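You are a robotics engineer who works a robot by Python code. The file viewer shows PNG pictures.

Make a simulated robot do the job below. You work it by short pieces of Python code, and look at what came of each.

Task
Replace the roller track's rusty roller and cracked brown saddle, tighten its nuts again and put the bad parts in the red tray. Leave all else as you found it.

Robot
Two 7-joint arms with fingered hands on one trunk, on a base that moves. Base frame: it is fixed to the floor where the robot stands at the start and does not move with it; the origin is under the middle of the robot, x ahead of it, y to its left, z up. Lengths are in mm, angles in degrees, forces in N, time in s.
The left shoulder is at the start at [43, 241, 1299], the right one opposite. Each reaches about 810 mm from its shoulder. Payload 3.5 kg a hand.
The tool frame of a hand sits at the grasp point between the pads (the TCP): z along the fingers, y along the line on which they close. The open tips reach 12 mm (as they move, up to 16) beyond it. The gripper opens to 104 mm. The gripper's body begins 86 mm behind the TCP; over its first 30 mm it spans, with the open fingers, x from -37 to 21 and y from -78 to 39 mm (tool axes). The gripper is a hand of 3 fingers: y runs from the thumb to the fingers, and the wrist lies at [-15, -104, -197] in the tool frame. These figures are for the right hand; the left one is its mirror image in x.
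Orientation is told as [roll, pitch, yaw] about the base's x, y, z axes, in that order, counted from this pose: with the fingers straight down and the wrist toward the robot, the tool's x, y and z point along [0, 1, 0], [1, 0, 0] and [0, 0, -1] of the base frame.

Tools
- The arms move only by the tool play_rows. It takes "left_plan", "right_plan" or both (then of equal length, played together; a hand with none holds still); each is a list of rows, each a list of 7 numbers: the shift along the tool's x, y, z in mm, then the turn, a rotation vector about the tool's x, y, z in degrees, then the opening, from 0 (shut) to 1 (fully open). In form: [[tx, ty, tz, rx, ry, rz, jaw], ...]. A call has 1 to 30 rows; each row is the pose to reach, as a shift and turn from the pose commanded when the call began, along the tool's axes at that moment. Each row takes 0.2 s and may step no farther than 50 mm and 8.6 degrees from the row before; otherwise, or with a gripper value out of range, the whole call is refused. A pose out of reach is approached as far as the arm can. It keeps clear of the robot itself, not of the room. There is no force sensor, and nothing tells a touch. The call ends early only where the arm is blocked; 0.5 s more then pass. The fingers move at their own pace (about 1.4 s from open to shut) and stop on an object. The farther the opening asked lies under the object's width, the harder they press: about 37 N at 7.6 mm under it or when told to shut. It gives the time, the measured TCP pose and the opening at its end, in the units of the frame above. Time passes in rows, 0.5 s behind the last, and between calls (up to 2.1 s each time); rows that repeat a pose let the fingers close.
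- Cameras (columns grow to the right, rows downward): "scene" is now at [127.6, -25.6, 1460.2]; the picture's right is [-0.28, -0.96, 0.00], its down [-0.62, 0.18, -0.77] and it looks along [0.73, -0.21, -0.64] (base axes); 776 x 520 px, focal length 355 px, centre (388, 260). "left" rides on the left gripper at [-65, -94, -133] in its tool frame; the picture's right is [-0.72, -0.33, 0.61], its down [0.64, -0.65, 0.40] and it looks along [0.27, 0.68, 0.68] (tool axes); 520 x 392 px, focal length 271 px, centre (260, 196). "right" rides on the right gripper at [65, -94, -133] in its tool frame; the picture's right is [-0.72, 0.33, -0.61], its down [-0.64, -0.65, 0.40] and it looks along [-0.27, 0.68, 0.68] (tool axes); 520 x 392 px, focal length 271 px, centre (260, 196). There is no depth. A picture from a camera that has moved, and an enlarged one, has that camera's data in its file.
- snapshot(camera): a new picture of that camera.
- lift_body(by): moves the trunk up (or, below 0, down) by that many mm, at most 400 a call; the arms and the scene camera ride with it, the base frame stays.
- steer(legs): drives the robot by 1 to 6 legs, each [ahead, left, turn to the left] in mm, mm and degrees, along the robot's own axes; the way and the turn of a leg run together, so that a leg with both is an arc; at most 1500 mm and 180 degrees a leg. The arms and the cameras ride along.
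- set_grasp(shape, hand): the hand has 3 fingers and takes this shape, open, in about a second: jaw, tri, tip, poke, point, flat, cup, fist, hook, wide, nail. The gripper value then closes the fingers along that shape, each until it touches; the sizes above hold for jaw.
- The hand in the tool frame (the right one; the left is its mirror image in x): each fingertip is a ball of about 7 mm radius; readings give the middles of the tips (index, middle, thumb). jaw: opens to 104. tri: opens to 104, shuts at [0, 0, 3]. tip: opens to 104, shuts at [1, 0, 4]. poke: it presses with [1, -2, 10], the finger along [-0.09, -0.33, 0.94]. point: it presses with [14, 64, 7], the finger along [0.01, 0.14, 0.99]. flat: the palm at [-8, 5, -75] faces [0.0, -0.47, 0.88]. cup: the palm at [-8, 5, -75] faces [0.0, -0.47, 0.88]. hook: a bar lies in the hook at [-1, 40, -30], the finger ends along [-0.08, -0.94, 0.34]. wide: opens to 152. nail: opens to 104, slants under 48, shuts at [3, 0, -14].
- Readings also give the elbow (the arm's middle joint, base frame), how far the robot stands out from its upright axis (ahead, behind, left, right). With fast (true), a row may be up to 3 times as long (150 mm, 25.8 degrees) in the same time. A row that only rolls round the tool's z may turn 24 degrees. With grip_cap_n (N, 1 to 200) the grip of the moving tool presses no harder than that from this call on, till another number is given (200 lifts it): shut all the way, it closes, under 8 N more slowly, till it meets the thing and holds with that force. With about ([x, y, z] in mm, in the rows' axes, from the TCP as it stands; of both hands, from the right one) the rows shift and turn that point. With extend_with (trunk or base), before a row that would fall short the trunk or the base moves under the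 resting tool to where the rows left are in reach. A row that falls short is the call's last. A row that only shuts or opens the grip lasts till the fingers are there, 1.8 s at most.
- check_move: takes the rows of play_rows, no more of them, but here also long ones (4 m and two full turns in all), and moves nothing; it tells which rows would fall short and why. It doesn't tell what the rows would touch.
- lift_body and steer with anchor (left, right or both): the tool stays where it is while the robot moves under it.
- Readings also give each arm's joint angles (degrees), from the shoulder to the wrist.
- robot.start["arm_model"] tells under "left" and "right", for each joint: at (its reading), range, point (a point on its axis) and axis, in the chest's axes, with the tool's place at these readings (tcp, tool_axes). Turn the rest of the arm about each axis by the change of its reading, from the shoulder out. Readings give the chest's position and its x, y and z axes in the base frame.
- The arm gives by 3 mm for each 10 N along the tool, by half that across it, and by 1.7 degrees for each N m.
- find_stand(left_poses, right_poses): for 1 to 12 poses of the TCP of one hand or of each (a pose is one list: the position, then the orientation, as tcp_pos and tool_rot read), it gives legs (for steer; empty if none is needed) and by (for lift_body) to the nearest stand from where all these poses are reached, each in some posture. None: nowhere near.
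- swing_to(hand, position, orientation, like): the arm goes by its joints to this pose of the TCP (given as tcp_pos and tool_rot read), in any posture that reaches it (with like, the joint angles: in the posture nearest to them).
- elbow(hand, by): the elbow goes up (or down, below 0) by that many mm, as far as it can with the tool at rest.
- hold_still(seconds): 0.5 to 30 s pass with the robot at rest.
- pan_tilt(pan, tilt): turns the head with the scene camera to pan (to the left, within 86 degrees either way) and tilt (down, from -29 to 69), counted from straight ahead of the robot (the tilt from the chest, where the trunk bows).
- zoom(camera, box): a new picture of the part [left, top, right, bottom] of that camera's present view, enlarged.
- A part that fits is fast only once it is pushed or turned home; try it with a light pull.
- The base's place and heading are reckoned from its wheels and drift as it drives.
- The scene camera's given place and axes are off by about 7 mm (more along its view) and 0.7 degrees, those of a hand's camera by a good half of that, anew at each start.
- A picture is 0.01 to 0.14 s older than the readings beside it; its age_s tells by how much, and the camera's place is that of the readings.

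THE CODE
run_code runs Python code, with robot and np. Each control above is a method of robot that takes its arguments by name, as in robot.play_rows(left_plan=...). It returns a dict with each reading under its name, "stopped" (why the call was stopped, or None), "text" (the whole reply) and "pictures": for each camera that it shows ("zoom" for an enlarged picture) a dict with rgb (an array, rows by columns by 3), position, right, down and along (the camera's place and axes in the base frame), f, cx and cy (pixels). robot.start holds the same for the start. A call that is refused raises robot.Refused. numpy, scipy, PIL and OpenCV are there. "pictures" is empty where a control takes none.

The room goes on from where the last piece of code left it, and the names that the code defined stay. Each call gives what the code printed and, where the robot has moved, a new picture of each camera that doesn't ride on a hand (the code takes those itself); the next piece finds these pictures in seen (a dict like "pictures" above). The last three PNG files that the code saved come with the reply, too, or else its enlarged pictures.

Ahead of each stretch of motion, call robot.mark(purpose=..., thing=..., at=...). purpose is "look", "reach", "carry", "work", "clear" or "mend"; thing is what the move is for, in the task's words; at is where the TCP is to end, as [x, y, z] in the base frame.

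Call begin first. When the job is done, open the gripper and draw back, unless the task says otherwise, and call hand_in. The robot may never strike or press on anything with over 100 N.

Request:
begin()

```text
The code runs in /workdir/runs/start0.
clock: 0.0
left_tcp_pos: [383.4, 147.1, 1026.9]
left_tool_rot: [-0.1, 0.1, 0.0]
left_width: 103.9
left_shape: jaw
left_fingertips: [[-6.8, 57.4, 3.5], [10.9, 59.3, 3.6], [-0.3, -58.6, 2.2]]
left_joint angles: [17.5, 11.0, -25.9, 138.7, -0.9, -113.2, 27.6]
left_elbow: [140.2, 285.3, 1015.7]
right_tcp_pos: [474.8, -233.6, 1111.8]
right_tool_rot: [0.0, 0.1, 0.1]
right_width: 104.0
right_shape: jaw
right_fingertips: [[6.4, 58.2, 3.0], [-10.6, 59.3, 4.0], [0.2, -59.3, 1.8]]
right_joint angles: [39.8, 22.1, -12.9, 122.9, 23.6, -114.8, 24.6]
right_elbow: [232.8, -348.0, 1085.2]
trunk travel left (down, up): [-394.0, 360.0]
robot x, y, heading: [3.6, 2.4, 0.2]
stands out: [552.0, 240.0, 352.0, 414.0]
chest position: [23.7, 0.5, 1299.7]
chest axes: [[0.9979, 0.0, -0.0645], [0.0, 1.0, 0.0], [0.0645, 0.0, 0.9979]]
head pan, tilt: [-16.3, 40.0]
at 0 s; pictures: scene
```

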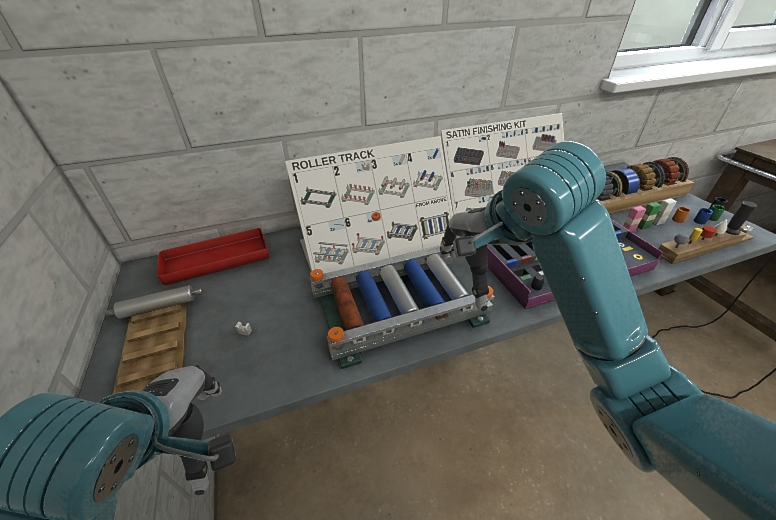

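```python
import numpy as np, json
from PIL import Image
print(robot.start.keys())
print(robot.start['arm_model'])
r=robot.zoom(camera='scene',box=[280,140,460,280])
Image.fromarray(r['pictures']['zoom']['rgb']).save('z1.png'); print(r['text'])
r=robot.zoom(camera='scene',box=[295,235,505,385])
Image.fromarray(r['pictures']['zoom']['rgb']).save('z2.png')
r=robot.zoom(camera='scene',box=[90,220,290,400])
Image.fromarray(r['pictures']['zoom']['rgb']).save('z3.png')
```

```text
dict_keys(['stopped', 'text', 'clock', 'left_tcp_pos', 'left_tool_rot', 'left_width', 'left_shape', 'left_fingertips', 'left_joint angles', 'left_elbow', 'right_tcp_pos', 'right_tool_rot', 'right_width', 'right_shape', 'right_fingertips', 'right_joint angles', 'right_elbow', 'trunk travel left (down, up)', 'robot x, y, heading', 'stands out', 'chest position', 'chest axes', 'head pan, tilt', 'pictures', 'arm_model'])
{'left': {'at': [17.51, 10.97, -25.89, 138.73, -0.93, -113.24, 27.6], 'range': [[-66.0, 170.0], [-23.0, 147.0], [-147.0, 147.0], [2.0, 144.0], [-164.0, 164.0], [-115.0, 115.0], [-172.0, 172.0]], 'point': [[20.0, 173.5, 0.0], [20.0, 240.5, 0.0], [46.7, 257.7, -84.7], [134.5, 285.6, -276.9], [191.2, 242.0, -216.5], [259.5, 161.4, -59.4], [295.3, 161.4, -101.1]], 'axis': [[0.0, -1.0, 0.0], [0.9537, 0.0, 0.3009], [-0.2954, -0.1902, 0.9363], [-0.365, -0.8832, -0.2946], [-0.3604, 0.4258, -0.83], [-0.351, -0.8863, -0.3022], [-0.6519, -0.0004, 0.7583]], 'slides': [False, False, False, False, False, False, False], 'tcp': [376.4, 146.4, -249.6], 'tool_axes': [[-0.0003, 1.0, 0.0002], [0.9979, 0.0003, 0.0642], [0.0642, 0.0003, -0.9979]]}, 'right': {'at': [39.8, 22.1, -12.94, 122.91, 23.58, -114.82, 24.63], 'range': [[-66.0, 170.0], [-23.0, 147.0], [-147.0, 147.0], [2.0, 144.0], [-164.0, 164.0], [-115.0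, 115.0], [-172.0, 172.0]], 'point': [[20.0, -173.5, 0.0], [20.0, -240.5, 0.0], [73.7, -274.6, -64.4], [221.9, -348.0, -198.6], [280.1, -320.1, -130.8], [346.7, -248.5, 31.3], [382.6, -248.5, -10.4]], 'axis': [[0.0, -1.0, 0.0], [-0.7683, 0.0, -0.6401], [0.5931, -0.3762, -0.7119], [-0.0626, -0.903, 0.425], [0.3517, 0.3785, 0.8562], [0.3162, -0.9089, 0.272], [0.6521, 0.0, -0.7581]], 'slides': [False, False, False, False, False, False, False], 'tcp': [463.6, -233.4, -158.8], 'tool_axes': [[-0.0003, 1.0, -0.0003], [0.9979, 0.0004, 0.0646], [0.0646, -0.0002, -0.9979]]}}
3.71 times; it has an f, cx and cy of its own
at 0 s; pictures: z1.png, z2.png, z3.png
```

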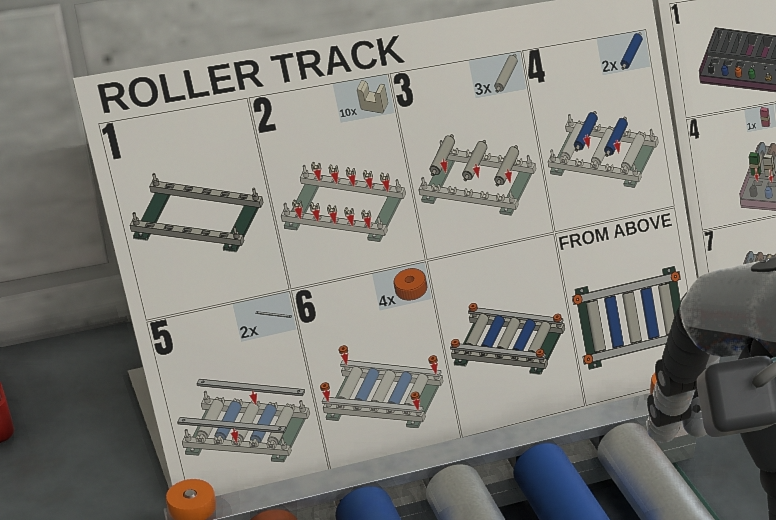

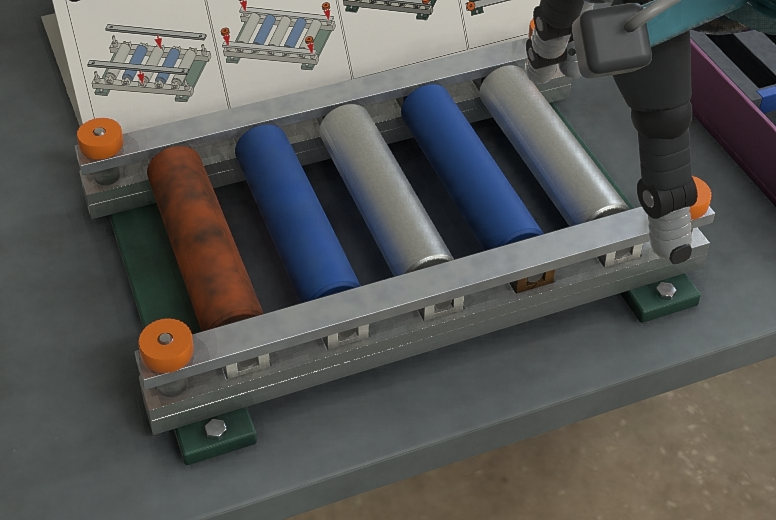

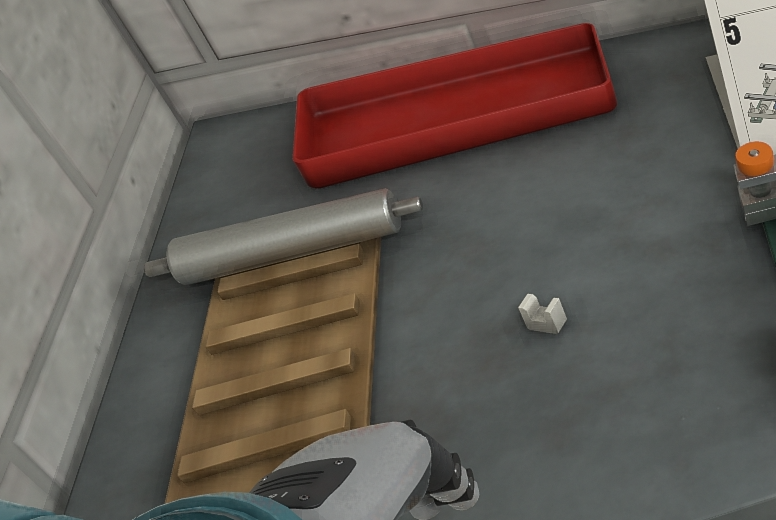

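```python
def Z(box,name,cam='scene'):
    r=robot.zoom(camera=cam,box=box)
    p=r['pictures']['zoom']
    Image.fromarray(p['rgb']).save(name)
    return p
zc1=Z([295,160,380,217],'z1.png')
zc2=Z([300,210,385,267],'z2.png')
zc3=Z([375,180,460,237],'z3.png')
print({k:v for k,v in zc1.items() if k!='rgb'})
print({k:v for k,v in robot.start['pictures']['scene'].items() if k!='rgb'})
```

```text
{'position': array([ 127.6,  -25.6, 1460.2]), 'right': array([-0.2804, -0.9599,  0.    ]), 'down': array([-0.6176,  0.1804, -0.7655]), 'along': array([ 0.7348, -0.2146, -0.6435]), 'f': 3238.5, 'cx': 848.7, 'cy': 912.3, 'age_s': 0.016}
{'position': array([ 127.6,  -25.6, 1460.2]), 'right': array([-0.2804, -0.9599,  0.    ]), 'down': array([-0.6176,  0.1804, -0.7655]), 'along': array([ 0.7348, -0.2146, -0.6435]), 'f': 355.0, 'cx': 388.0, 'cy': 260.0, 'age_s': 0.016}
at 0 s; pictures: z1.png, z2.png, z3.png
```

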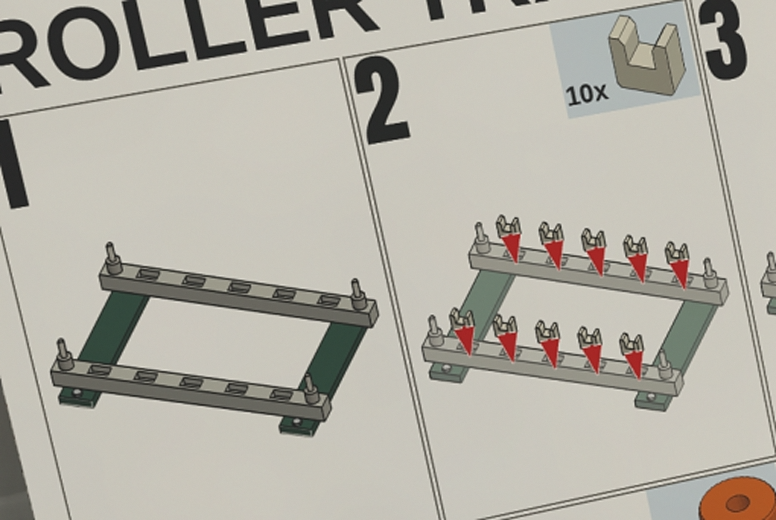

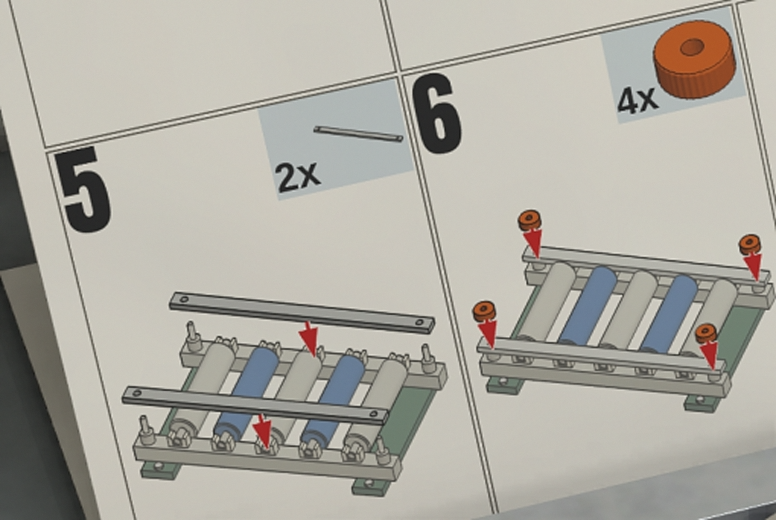

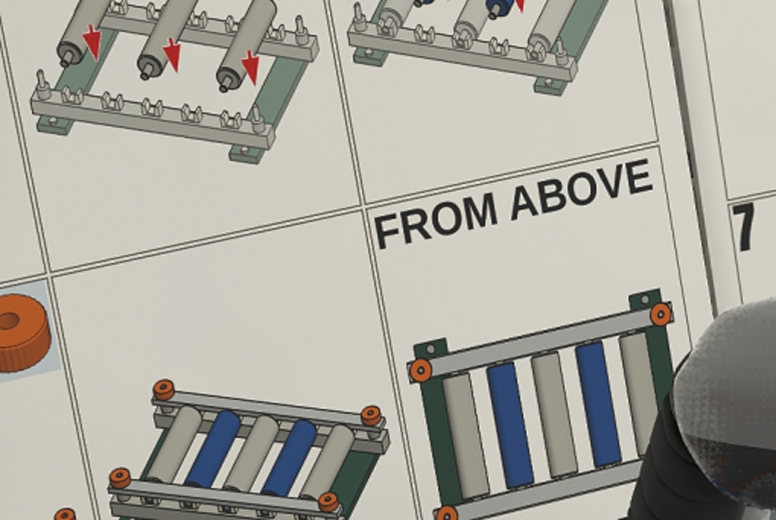

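```python
za=Z([315,310,405,370],'z1.png')
zb=Z([415,275,505,335],'z2.png')
zs=Z([215,308,275,348],'z3.png')
```

```text
at 0 s; pictures: z1.png, z2.png, z3.png
```

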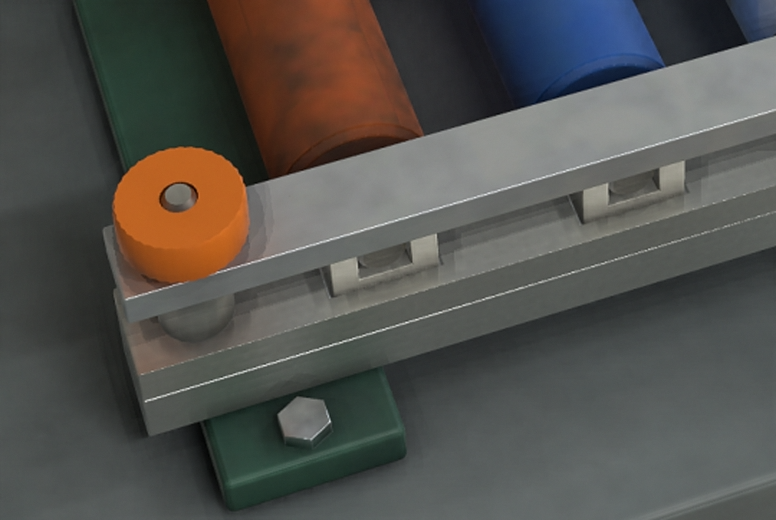

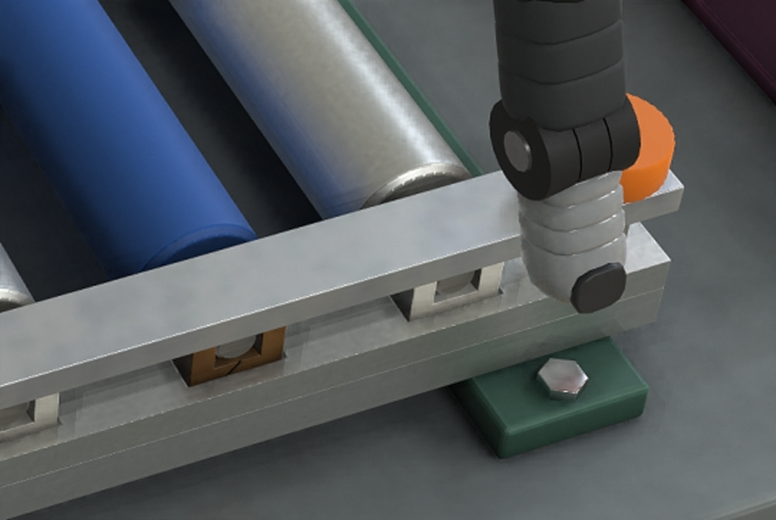

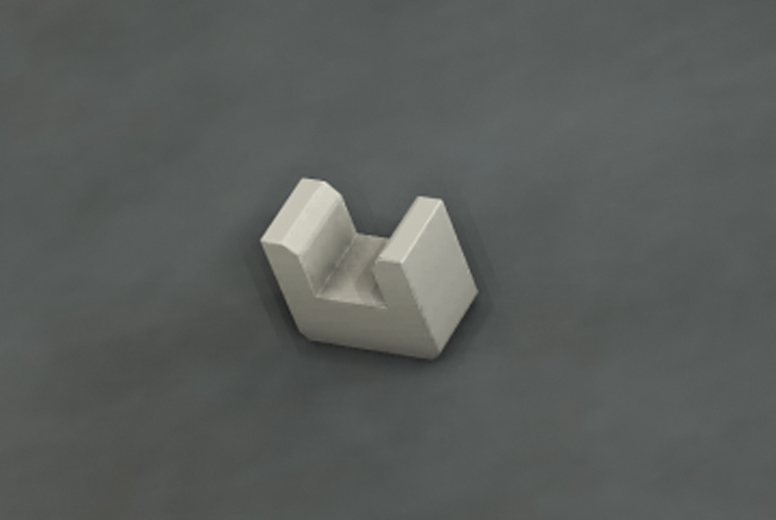

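```python
def S(cam,name=None):
    r=robot.snapshot(camera=cam); p=r['pictures'][cam]
    if name: Image.fromarray(p['rgb']).save(name)
    return p
s0=S('scene'); l0=S('left'); r0=S('right')
for p,n in((l0,'l.png'),(r0,'r.png')):
    Image.fromarray(p['rgb']).resize((1040,784),Image.LANCZOS).save(n)
    print({k:v for k,v in p.items() if k!='rgb'})
```

```text
{'position': array([ 288.6,   80.2, 1158.6]), 'right': array([-0.3259, -0.7195, -0.6132]), 'down': array([-0.653 ,  0.6404, -0.4044]), 'along': array([ 0.6837,  0.2686, -0.6785]), 'f': 271.2, 'cx': 260.0, 'cy': 196.0, 'age_s': 0.024}
{'position': array([ 381.6, -168.1, 1244.2]), 'right': array([ 0.3273, -0.7198,  0.6122]), 'down': array([-0.6525, -0.6408, -0.4046]), 'along': array([ 0.6834, -0.2671, -0.6794]), 'f': 271.2, 'cx': 260.0, 'cy': 196.0, 'age_s': 0.029}
at 0 s; pictures: l.png, r.png
```

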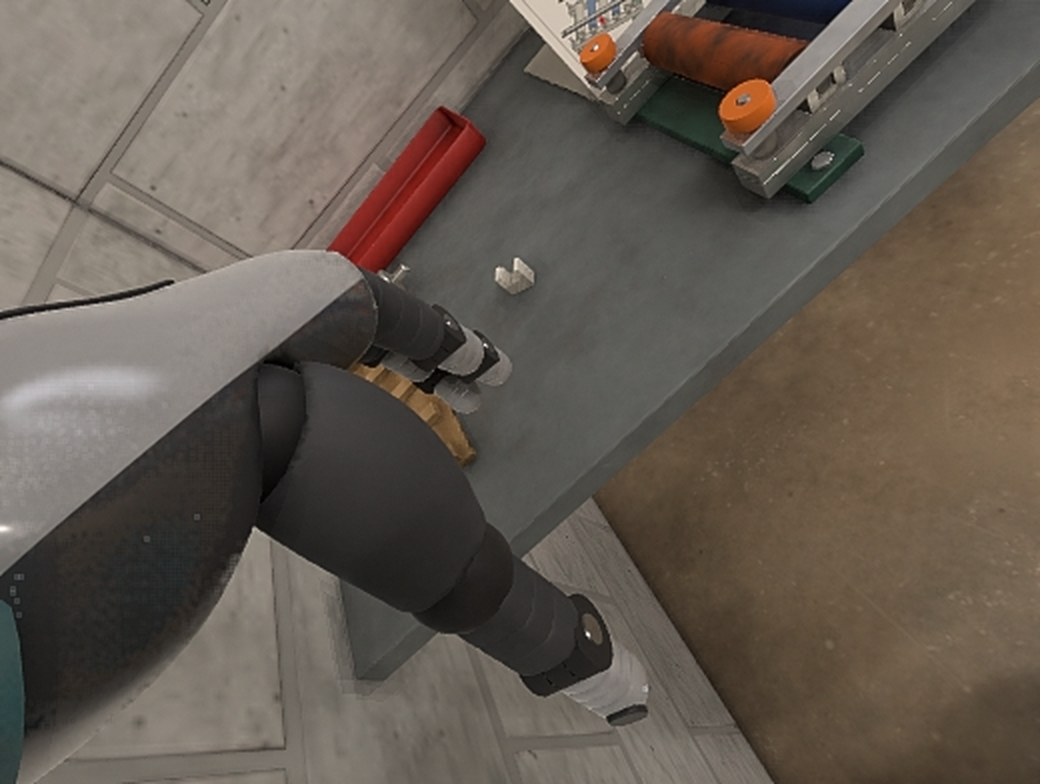

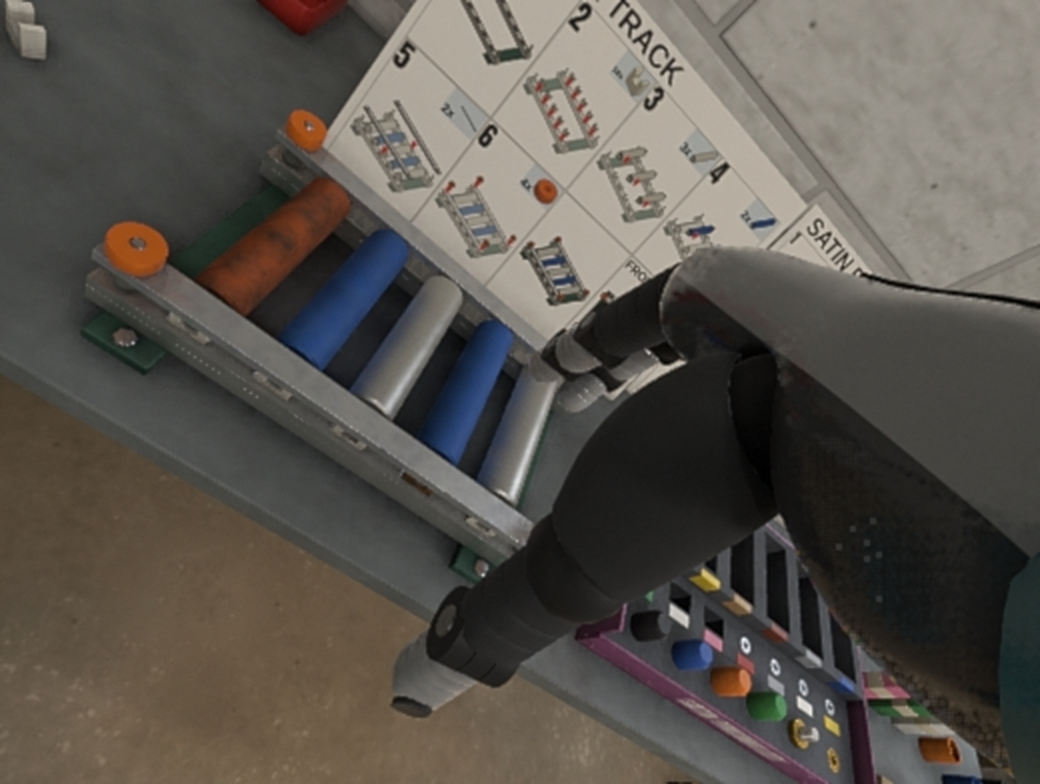

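```python
def ray(p,u,v):
    d=np.array(p['along'])+np.array(p['right'])*(u-p['cx'])/p['f']+np.array(p['down'])*(v-p['cy'])/p['f']
    return np.array(p['position'],float),d/np.linalg.norm(d)
def tri(*obs):
    A=np.zeros((3,3));b=np.zeros(3);R=[]
    for p,u,v in obs:
        o,d=ray(p,u,v);M=np.eye(3)-np.outer(d,d);A+=M;b+=M@o;R.append((o,M))
    x=np.linalg.solve(A,b)
    return x.round(1),[round(float(np.linalg.norm(M@(x-o))),1) for o,M in R]
def onz(p,u,v,z):
    o,d=ray(p,u,v);return (o+d*(z-o[2])/d[2]).round(1)
def proj(p,X):
    d=np.array(X,float)-np.array(p['position']);w=d@np.array(p['along'])
    return np.array([p['cx']+p['f']*(d@np.array(p['right']))/w,p['cy']+p['f']*(d@np.array(p['down']))/w])
zl=Z([280,0,440,120],'z1.png','left')
zr=Z([20,45,200,190],'z2.png','right')
zsc=Z([290,260,410,375],'z3.png')
```

```text
at 0 s; pictures: z1.png, z2.png, z3.png
```

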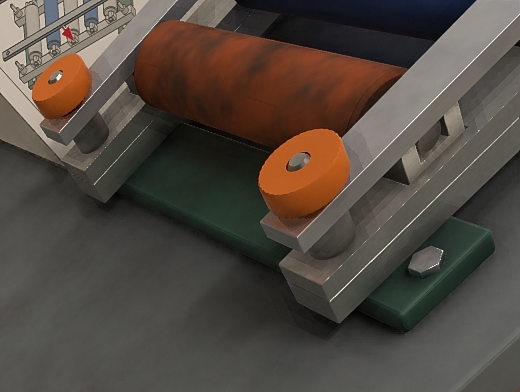

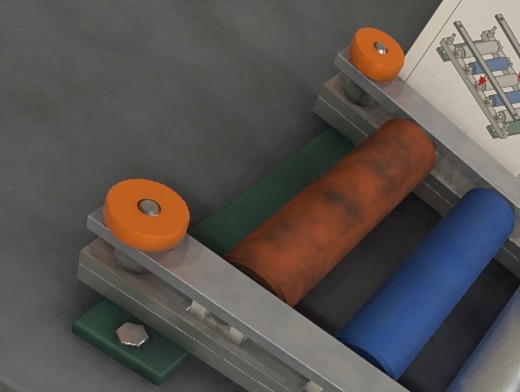

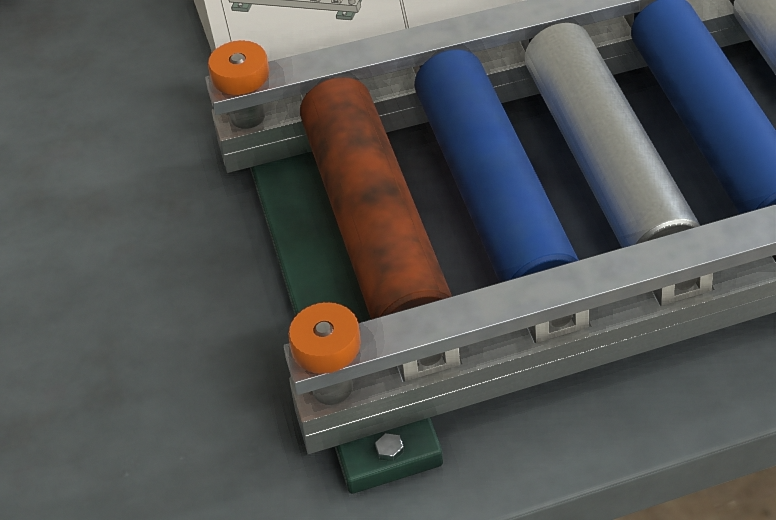

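```python
pts={'NL':((298,160),(149,207),(323.5,328)),
'FL':((56,76),(381,47),(237.5,58)),
'bolt':((426,260),(131,334),(389,444)),
'railbot':((339,323),(78,277),(309,454)),
'foot':((408,331),(73,333),(350,493)),
}
for k,(a,b,c) in pts.items():
    print(k,tri((zl,*a),(zr,*b),(zsc,*c)),tri((zl,*a),(zr,*b)),tri((zl,*a),(zsc,*c)),tri((zr,*b),(zsc,*c)))
```

```text
NL (array([571.7, -42.7, 930.6]), [5.7, 7.6, 13.0]) (array([578. , -38.9, 931.6]), [1.2, 1.2]) (array([570. , -44.5, 927.4]), [9.3, 9.3]) (array([563.1, -46.7, 939.3]), [10.0, 10.0])
FL (array([746.1, -30.5, 935.7]), [7.8, 8.1, 13.8]) (array([762.1, -26.2, 932.4]), [0.7, 0.7]) (array([733.2, -29.3, 939.3]), [10.2, 10.2]) (array([720.3, -38.3, 955.2]), [9.4, 9.4])
bolt (array([552. , -61.7, 867.4]), [5.1, 7.9, 13.0]) (array([556.4, -57.8, 870.2]), [1.4, 1.4]) (array([556.6, -66.3, 856.4]), [8.9, 8.9]) (array([545.9, -64.2, 873.9]), [10.3, 10.3])
railbot (array([559.7, -27.2, 864.5]), [5.6, 8.4, 13.8]) (array([565.3, -23.1, 866.4]), [1.5, 1.5]) (array([562.4, -30.4, 855.5]), [9.6, 9.6]) (array([553.1, -30.7, 871.7]), [10.9, 10.9])
foot (array([542.9, -42. , 852.3]), [5.2, 7.7, 12.9]) (array([547.2, -38.3, 855.4]), [1.2, 1.2]) (array([547. , -45.9, 841.5]), [8.9, 8.9]) (array([538.3, -44.2, 856.2]), [10.2, 10.2])
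at 0 s; pictures: none, as the robot has not moved
```

```python
def Zs(box,name,cam,scale=2):
    r=robot.zoom(camera=cam,box=box)
    p=r['pictures']['zoom']
    im=Image.fromarray(p['rgb'])
    im=im.resize((im.width*scale,im.height*scale),Image.BICUBIC); im.save(name)
    q=dict(p); q['rgb']=np.array(im); q['f']=p['f']*scale; q['cx']=p['cx']*scale; q['cy']=p['cy']*scale
    q['cam']=cam
    return q
zl2=Zs([170,40,290,160],'z1.png','left')
zr2=Zs([0,0,200,130],'z2.png','right')
zr3=Zs([150,190,290,300],'z3.png','right')
print(zl2['rgb'].shape, zl2['cx'],zl2['cy'],zl2['f'])
```

```text
(784, 1040, 3) 716.0 1019.2 1772.0
at 0 s; pictures: z1.png, z2.png, z3.png
```

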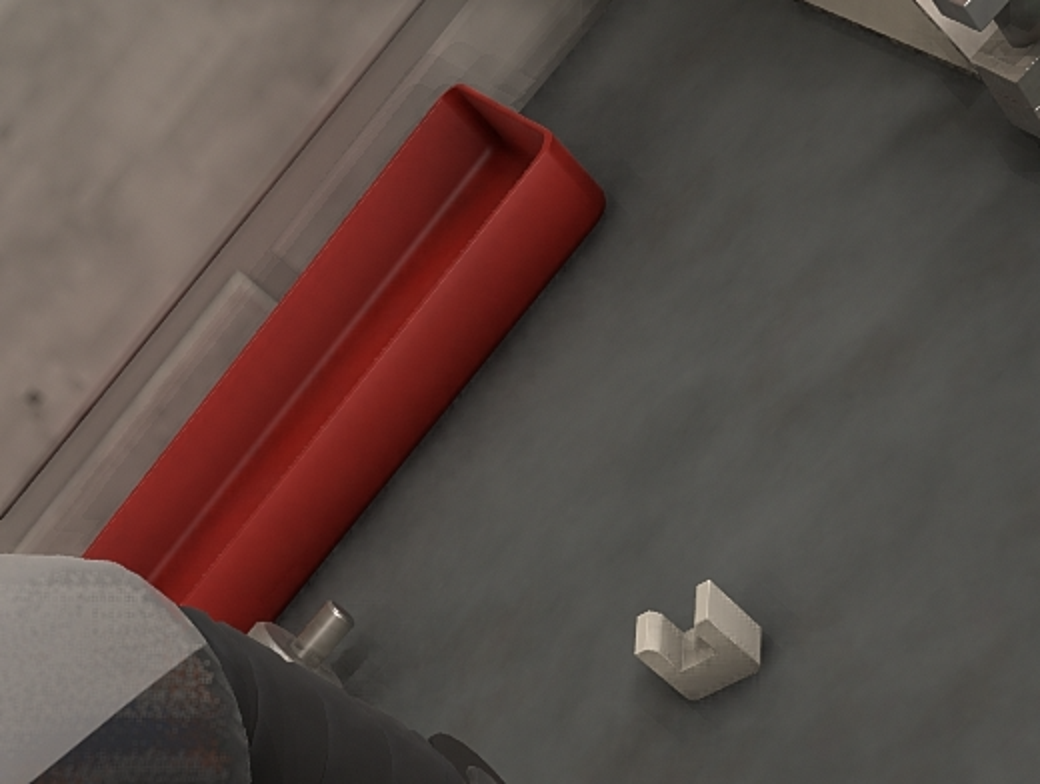

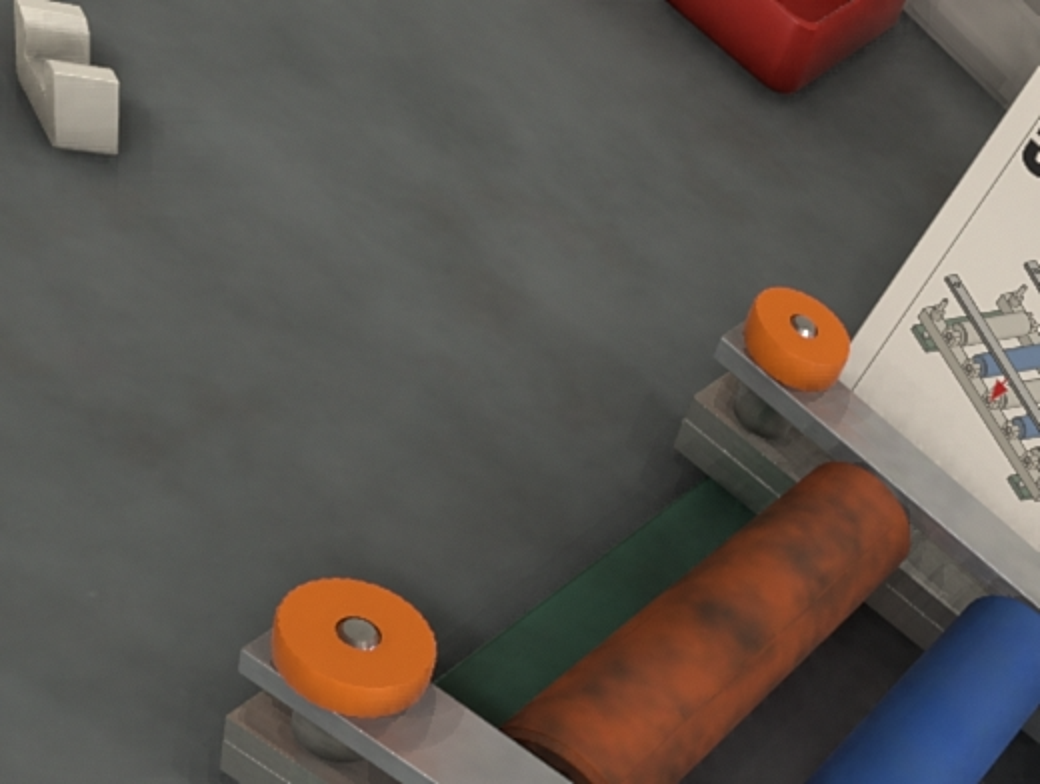

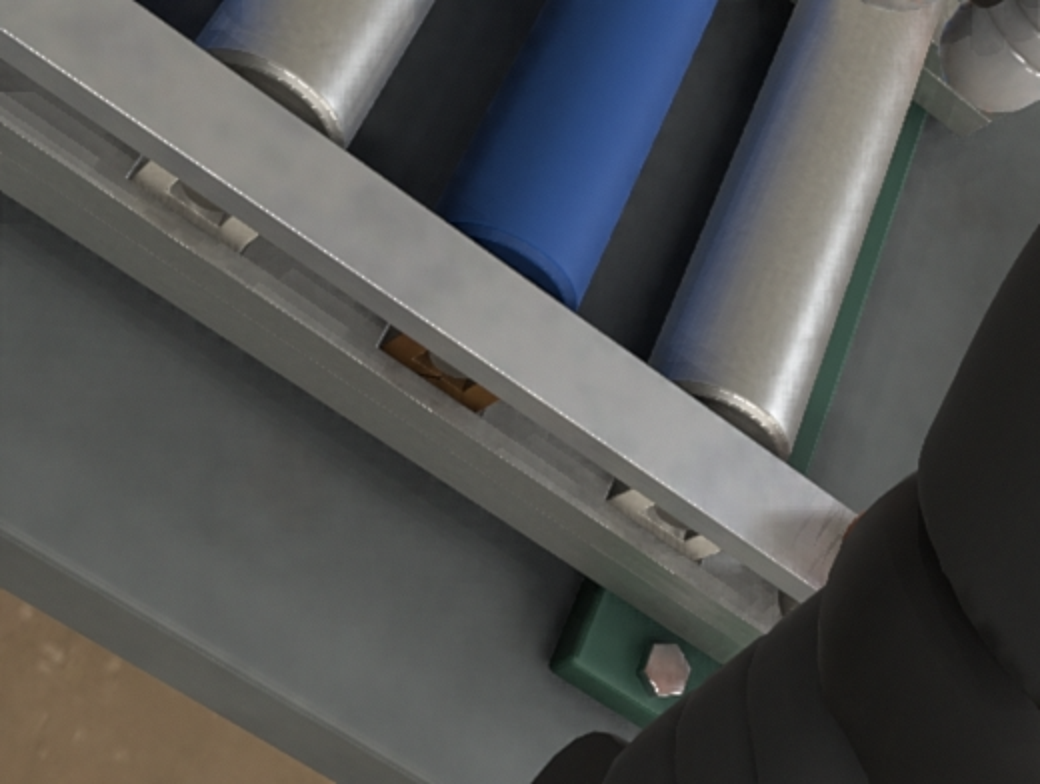

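```python
from scipy.optimize import least_squares
from scipy.spatial.transform import Rotation as Rot
import cv2
for p in (s0,zsc,za,zb,zs,zc1,zc2,zc3): p['cam']='scene'
for p in (l0,zl): p['cam']='left'
for p in (r0,zr): p['cam']='right'
CAL={c:np.zeros(6) for c in('scene','left','right')}
def cp(p,cal=None):
    c=(cal or CAL)[p['cam']]
    R=np.array([p['right'],p['down'],p['along']],float).T
    U,_,Vt=np.linalg.svd(R);R=U@Vt
    o=np.array(p['position'],float)+R@c[3:]
    R=R@Rot.from_rotvec(np.radians(c[:3])).as_matrix()
    return o,R
def ray(p,u,v):
    o,R=cp(p);d=R@np.array([(u-p['cx'])/p['f'],(v-p['cy'])/p['f'],1]);return o,d/np.linalg.norm(d)
def proj(p,X,cal=None):
    o,R=cp(p,cal);d=(np.array(X,float)-o)@R
    return np.stack([p['cx']+p['f']*d[...,0]/d[...,2],p['cy']+p['f']*d[...,1]/d[...,2]],-1)
OBS={k:[(zl,*a),(zr,*b),(zsc,*c)] for k,(a,b,c) in pts.items() if k!='foot'}
OBS['sad1']=[(zl2,695,700),(zr2,55,149),(zs,436,360)]
OBS['sad2']=[(zl2,760,664),(zr2,118,154),(zs,478,291)]
OBS['sad3']=[(zl2,710,580),(zr2,118,81),(zs,442,199)]
OBS['boltR']=[(zr3,665,669),(zb,563,377)]
OBS['pk4L']=[(zr3,378,347),(zb,188,388)]
OBS['pk5R']=[(zr3,700,563),(zb,504,293)]
OBS['cardnut']=[(r0,545/2,186/2),(zc2,692,47)]
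OBS['barNL']=[(zl,306,252),(zr,87,229),(zsc,297,394)]
OBS['barFL']=[(zl,64,143),(zr,334.5,63.5),(zsc,216,113)]
def BA(OBS,sig=0.0012):
    names=list(OBS);cams=list(CAL)
    x0=np.concatenate([CAL[c] for c in cams]+[tri(*OBS[n])[0] for n in names])
    pri={'scene':[.5]*3+[5,5,8],'left':[.3]*3+[3,3,4],'right':[.3]*3+[3,3,4]}
    def f(x):
        cal={c:x[6*i:6*i+6] for i,c in enumerate(cams)};r=[cal[c]/pri[c] for c in cams]
        for j,n in enumerate(names):
            X=x[18+3*j:21+3*j]
            for p,u,v in OBS[n]: r.append((proj(p,X,cal)-[u,v])/p['f']/sig)
        return np.concatenate(r)
    s=least_squares(f,x0,loss='soft_l1')
    for i,c in enumerate(cams): CAL[c]=s.x[6*i:6*i+6]
    print({c:CAL[c].round(2) for c in CAL})
    for n in names: print(n,*tri(*OBS[n]))
BA(OBS)
def plan(p,z,xr,yr,res,name,grid=50):
    xs=np.arange(xr[1],xr[0],-res);ys=np.arange(yr[1],yr[0],-res)
    Y,X=np.meshgrid(ys,xs);uv=proj(p,np.stack([X,Y,np.full_like(X,z,dtype=float)],-1)).astype(np.float32)
    im=cv2.remap(p['rgb'],uv[...,0]-.5,uv[...,1]-.5,cv2.INTER_CUBIC).copy()
    ov=im.copy()
    for x in range(int(np.ceil(xr[0]/grid)*grid),int(xr[1]),grid):
        r=int((xr[1]-x)/res);cv2.line(ov,(0,r),(im.shape[1],r),(255,255,0),1);cv2.putText(im,str(x),(2,r-2),0,.4,(255,255,0),1)
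    for y in range(int(np.ceil(yr[0]/grid)*grid),int(yr[1]),grid):
        c=int((yr[1]-y)/res);cv2.line(ov,(c,0),(c,im.shape[0]),(255,255,0),1);cv2.putText(im,str(y),(c+2,12),0,.4,(255,255,0),1)
    im=cv2.addWeighted(im,.75,ov,.25,0)
    Image.fromarray(im).save(name)
plan(s0,853,(400,1050),(-750,550),1,'plan.png')
```

```text
{'scene': array([ 0.23, -1.  ,  0.25, -0.45, -9.91, -5.73]), 'left': array([ 0.09,  0.04,  0.13,  0.82, -1.04,  2.76]), 'right': array([-0.02,  0.01, -0.3 , -1.94,  0.97, -1.97])}
NL [574.1 -38.5 933.1] [0.1, 0.1, 0.2]
FL [755.1 -25.5 934.2] [0.7, 0.4, 0.9]
bolt [553.  -57.4 872.1] [0.1, 0.1, 0.2]
railbot [561.1 -22.9 868.6] [0.3, 0.4, 0.7]
sad1 [692.3 151.2 849.6] [11.5, 5.0, 6.8]
sad2 [702.8 140.3 846.5] [2.2, 1.5, 2.3]
sad3 [693.5 133.5 882.6] [1.3, 0.4, 1.7]
boltR [ 576.8 -353.7  867.4] [0.1, 0.1]
pk4L [ 585.  -252.5  887.4] [0.2, 0.2]
pk5R [ 593.3 -342.6  885. ] [0.0, 0.0]
cardnut [ 879.5 -196.3  980.2] [0.2, 0.2]
barNL [562.3 -23.2 908.5] [0.2, 0.3, 0.5]
barFL [744.5  -9.9 910.4] [0.9, 0.9, 1.0]
at 0 s; pictures: plan.png
```

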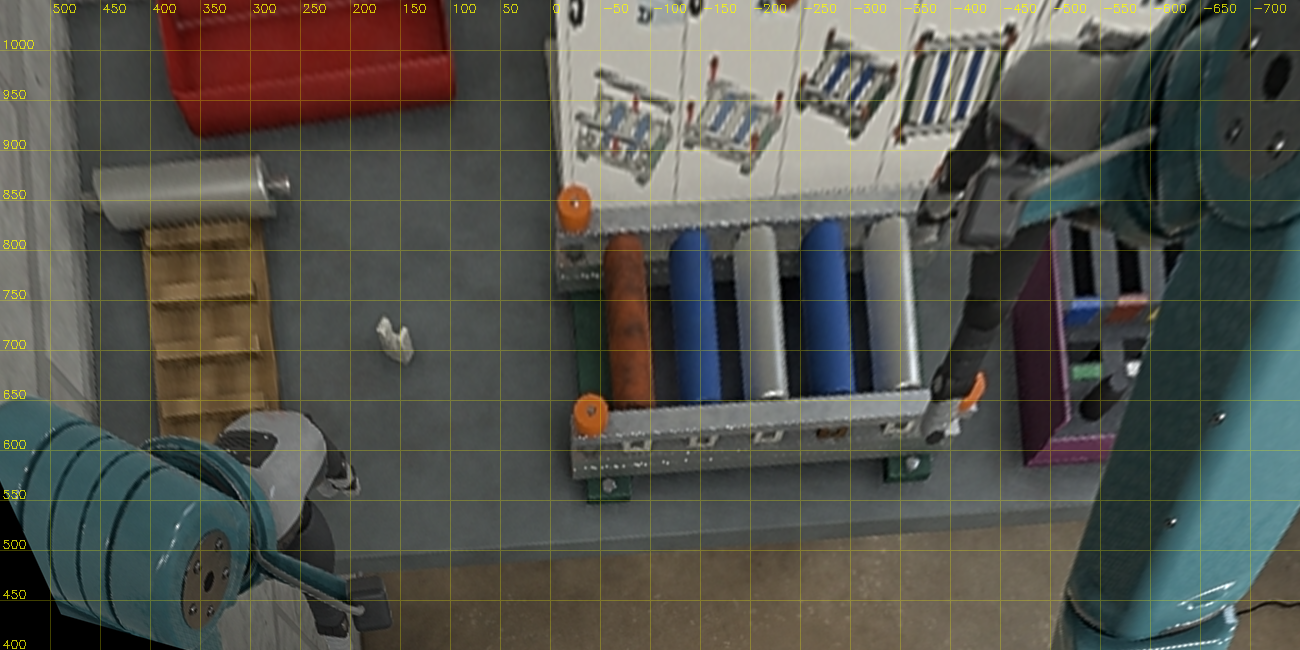

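```python
OBS['sad1']=[(zl2,760,664),(zr2,55,149),(zs,436,360)]
OBS['sad2']=[(zl2,760,627),(zr2,118,154),(zs,478,291)]
def BA(OBS,same=(),sig=0.0012,show=True):
    names=list(OBS);cams=list(CAL)
    x0=np.concatenate([CAL[c] for c in cams]+[tri(*OBS[n])[0] for n in names])
    pri={'scene':[.5]*3+[5,5,8],'left':[.3]*3+[3,3,4],'right':[.3]*3+[3,3,4]}
    def f(x):
        cal={c:x[6*i:6*i+6] for i,c in enumerate(cams)};r=[cal[c]/pri[c] for c in cams]
        P=dict(zip(names,x[18:].reshape(-1,3)))
        for n in names:
            for p,u,v in OBS[n]: r.append((proj(p,P[n],cal)-[u,v])/p['f']/sig)
        for a,b in same: r.append([(P[a][2]-P[b][2])/.3])
        return np.concatenate(r)
    s=least_squares(f,x0,loss='soft_l1')
    for i,c in enumerate(cams): CAL[c]=s.x[6*i:6*i+6]
    print({c:CAL[c].round(2) for c in CAL})
    if show:
        for n in names: print(n,*tri(*OBS[n]))
BA(OBS,[('NL','FL'),('bolt','boltR'),('pk4L','pk5R'),('barNL','barFL'),('sad1','sad2')])
AM=robot.start['arm_model']
R0=np.array([[0,1,0],[1,0,0],[0,0,-1.]]).T
def rpy2R(r): return Rot.from_euler('xyz',r,degrees=True).as_matrix()@R0
def R2rpy(R): return Rot.from_matrix(R@R0.T).as_euler('xyz',degrees=True)
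def rod(a,t):
    K=np.array([[0,-a[2],a[1]],[a[2],0,-a[0]],[-a[1],a[0],0]]);return np.eye(3)+np.sin(t)*K+(1-np.cos(t))*K@K
def fk(h,q):
    m=AM[h];R=np.eye(3);t=np.zeros(3);P=[];A=[]
    for i in range(7):
        a=np.array(m['axis'][i]);a=a/np.linalg.norm(a);p=np.array(m['point'][i])
        P.append(R@p+t);A.append(R@a)
        Ri=rod(a,np.radians(q[i]-m['at'][i]));t=t+R@(p-Ri@p);R=R@Ri
    return R@np.array(m['tcp'])+t,R@np.array(m['tool_axes']).T,np.array(P),np.array(A)
def ik(h,pos,R,q0,chest,it=60,margin=3):
    c,Rc=chest;p=Rc.T@(np.array(pos)-c);Rt=Rc.T@R
    rg=np.array(AM[h]['range']);lo=rg[:,0]+margin;hi=rg[:,1]-margin
    def f(q):
        x,Rx,P,A=fk(h,q);return np.concatenate([x-p,200*Rot.from_matrix(Rx@Rt.T).as_rotvec(),0.01*(q-q0)])
    def J(q):
        x,Rx,P,A=fk(h,q);return np.vstack([np.cross(A,x-P).T*np.pi/180,200*A.T*np.pi/180,0.01*np.eye(7)])
    s=least_squares(f,np.clip(q0,lo+.01,hi-.01),J,bounds=(lo,hi),max_nfev=it)
    return s.x,np.linalg.norm(s.fun[:6])
def chest_at(x,y,hd,z=1299.7,bow=3.7):
    Rz=rod([0,0,1],np.radians(hd));return np.array([x,y,0])+Rz@np.array([20,0,z]),Rz@rod([0,1,0],np.radians(bow))
def yawrange(h,pos,ch,y0):
    q,e=ik(h,pos,rpy2R([0,0,y0]),np.array(AM[h]['at']),ch)
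    if e>1: return None
    out=[]
    for s in(-10,10):
        qq=q.copy();y=y0
        while abs(y)<300:
            q2,e=ik(h,pos,rpy2R([0,0,y+s]),qq,ch)
            if e>1 or np.abs(q2-qq).max()>35: break
            qq=q2;y+=s
        out.append(y)
    return out
N={'NL':[574,-38,925],'FL':[755,-25,925],'NR':[601,-385,925],'FR':[782,-372,925]}
for st in[(150,-100),(220,-100),(220,-200),(280,-100),(280,-200)]:
  for z in (1300,1220):
    ch=chest_at(*st,4,z)
    print(st,z,{k:yawrange('left' if k[1]=='L' else 'right',v,ch,-30 if k[1]=='L' else 30) for k,v in N.items()})
```

```text
{'scene': array([ 0.67, -0.56,  0.34, -5.42, -4.04, -5.12]), 'left': array([-0.18,  0.13,  0.03,  0.37, -1.42,  1.71]), 'right': array([-0.02,  0.02, -0.12, -1.03,  2.41, -1.09])}
NL [576.1 -39.2 930.8] [0.1, 0.1, 0.2]
FL [760.1 -26.3 930.7] [0.1, 0.3, 0.3]
bolt [554.7 -58.2 869.7] [0.2, 0.2, 0.4]
railbot [563.1 -23.6 865.9] [0.0, 0.4, 0.4]
sad1 [685.2 140.1 854.9] [0.6, 0.3, 0.7]
sad2 [698.  134.  855.1] [0.1, 0.1, 0.1]
sad3 [697.6 133.9 879. ] [0.5, 0.4, 0.1]
boltR [ 576.  -354.5  868. ] [0.2, 0.2]
pk4L [ 586.1 -254.1  885.5] [0.1, 0.1]
pk5R [ 592.4 -343.3  885.8] [0.1, 0.1]
cardnut [ 881.5 -199.1  979.5] [0.6, 0.6]
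barNL [564.3 -23.8 906. ] [0.2, 0.3, 0.6]
barFL [749.4 -10.6 906.6] [0.9, 0.6, 0.4]
(150, -100) 1300 {'NL': [-210, 60], 'FL': [-60, 40], 'NR': [-110, 210], 'FR': [-80, 60]}
(150, -100) 1220 {'NL': [-230, 40], 'FL': [-70, 50], 'NR': [-90, 210], 'FR': [-90, 70]}
(220, -100) 1300 {'NL': [-250, 60], 'FL': [-100, 80], 'NR': [-100, 230], 'FR': [-120, 100]}
(220, -100) 1220 {'NL': [-250, 30], 'FL': [-110, 60], 'NR': [0, 230], 'FR': [-130, 110]}
(220, -200) 1300 {'NL': [-250, 70], 'FL': [-100, 100], 'NR': [-80, 250], 'FR': [-110, 110]}
(220, -200) 1220 {'NL': [-250, 50], 'FL': [-110, 80], 'NR': [20, 250], 'FR': [-90, 120]}
(280, -100) 1300 {'NL': [-270, 60], 'FL': [-140, 70], 'NR': [10, 260], 'FR': [-180, 180]}
(280, -100) 1220 {'NL': None, 'FL': [-160, 40], 'NR': None, 'FR': [-100, 190]}
(280, -200) 1300 {'NL': [-290, 80], 'FL': [-150, 90], 'NR': [30, 290], 'FR': [-90, 190]}
(280, -200) 1220 {'NL': None, 'FL': [-200, 60], 'NR': None, 'FR': [-70, 200]}
at 0 s; pictures: none, as the robot has not moved
```

```python
robot.mark(purpose='look',thing='room between the robot and the bench',at=[383,147,1027])
r=robot.pan_tilt(pan=-4,tilt=62)
print(r['text'])
s1=r['pictures']['scene']; s1['cam']='scene'
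print({k:v for k,v in s1.items() if k!='rgb'})
```

```text
clock: 1.3
left_tcp_pos: [383.4, 147.1, 1026.9]
left_tool_rot: [-0.1, 0.1, 0.0]
left_width: 103.9
left_shape: jaw
left_fingertips: [[-6.8, 57.4, 3.5], [10.9, 59.3, 3.6], [-0.3, -58.6, 2.2]]
left_joint angles: [17.5, 11.0, -25.9, 138.7, -0.9, -113.2, 27.6]
left_elbow: [140.2, 285.3, 1015.7]
right_tcp_pos: [474.8, -233.6, 1111.8]
right_tool_rot: [0.0, 0.1, 0.1]
right_width: 104.0
right_shape: jaw
right_fingertips: [[6.4, 58.2, 3.0], [-10.6, 59.3, 4.0], [0.2, -59.3, 1.8]]
right_joint angles: [39.8, 22.1, -12.9, 122.9, 23.6, -114.8, 24.6]
right_elbow: [232.8, -348.0, 1085.2]
trunk travel left (down, up): [-394.0, 360.0]
robot x, y, heading: [3.6, 2.4, 0.2]
stands out: [552.0, 240.0, 352.0, 414.0]
chest position: [23.7, 0.5, 1299.7]
chest axes: [[0.9979, 0.0, -0.0645], [0.0, 1.0, 0.0], [0.0645, 0.0, 0.9979]]
head pan, tilt: [-4.1, 62.0]
Traceback (most recent call last):
  File "code10", line 5, in <module>
    s1=r['pictures']['scene']; s1['cam']='scene'
       ~~~~~~~~~~~~~^^^^^^^^^
KeyError: 'scene'
at 1 s; pictures: scene
```

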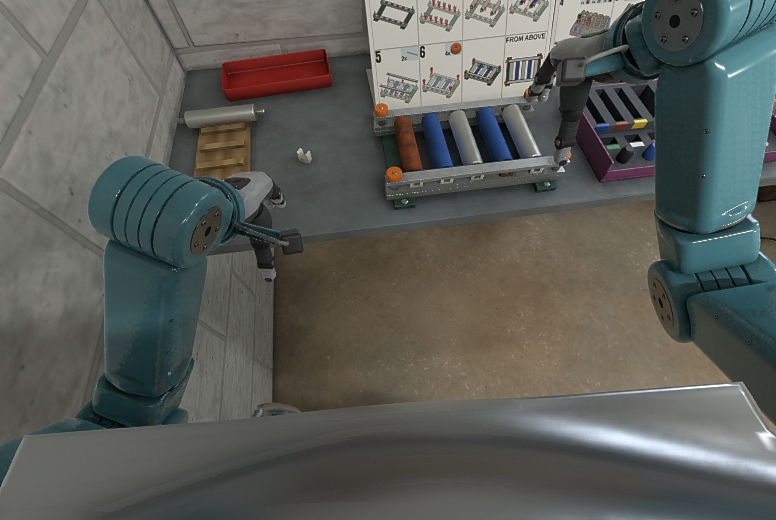

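```python
s1=seen['scene']; s1['cam']='scene'
print({k:v for k,v in s1.items() if k!='rgb'})
print('wheel',onz(s1,275,404,100),'chestedge',onz(s1,388,405,850))
y1=Zs([170,40,350,190],'z1.png','scene',1)
y2=Zs([360,80,590,220],'z2.png','scene',1)
plan(s1,855,(400,1050),(-750,550),1,'plan.png')
```

```text
{'position': array([ 108. ,   -4.8, 1429.4]), 'right': array([-0.0712, -0.9975,  0.    ]), 'down': array([-0.8803,  0.0628, -0.4702]), 'along': array([ 0.469 , -0.0335, -0.8826]), 'f': 355.0, 'cx': 388.0, 'cy': 260.0, 'age_s': 0.013, 'cam': 'scene'}
wheel [294.9 401.5 100. ] chestedge [176.6   2.4 850. ]
at 1 s; pictures: z1.png, z2.png, plan.png
```

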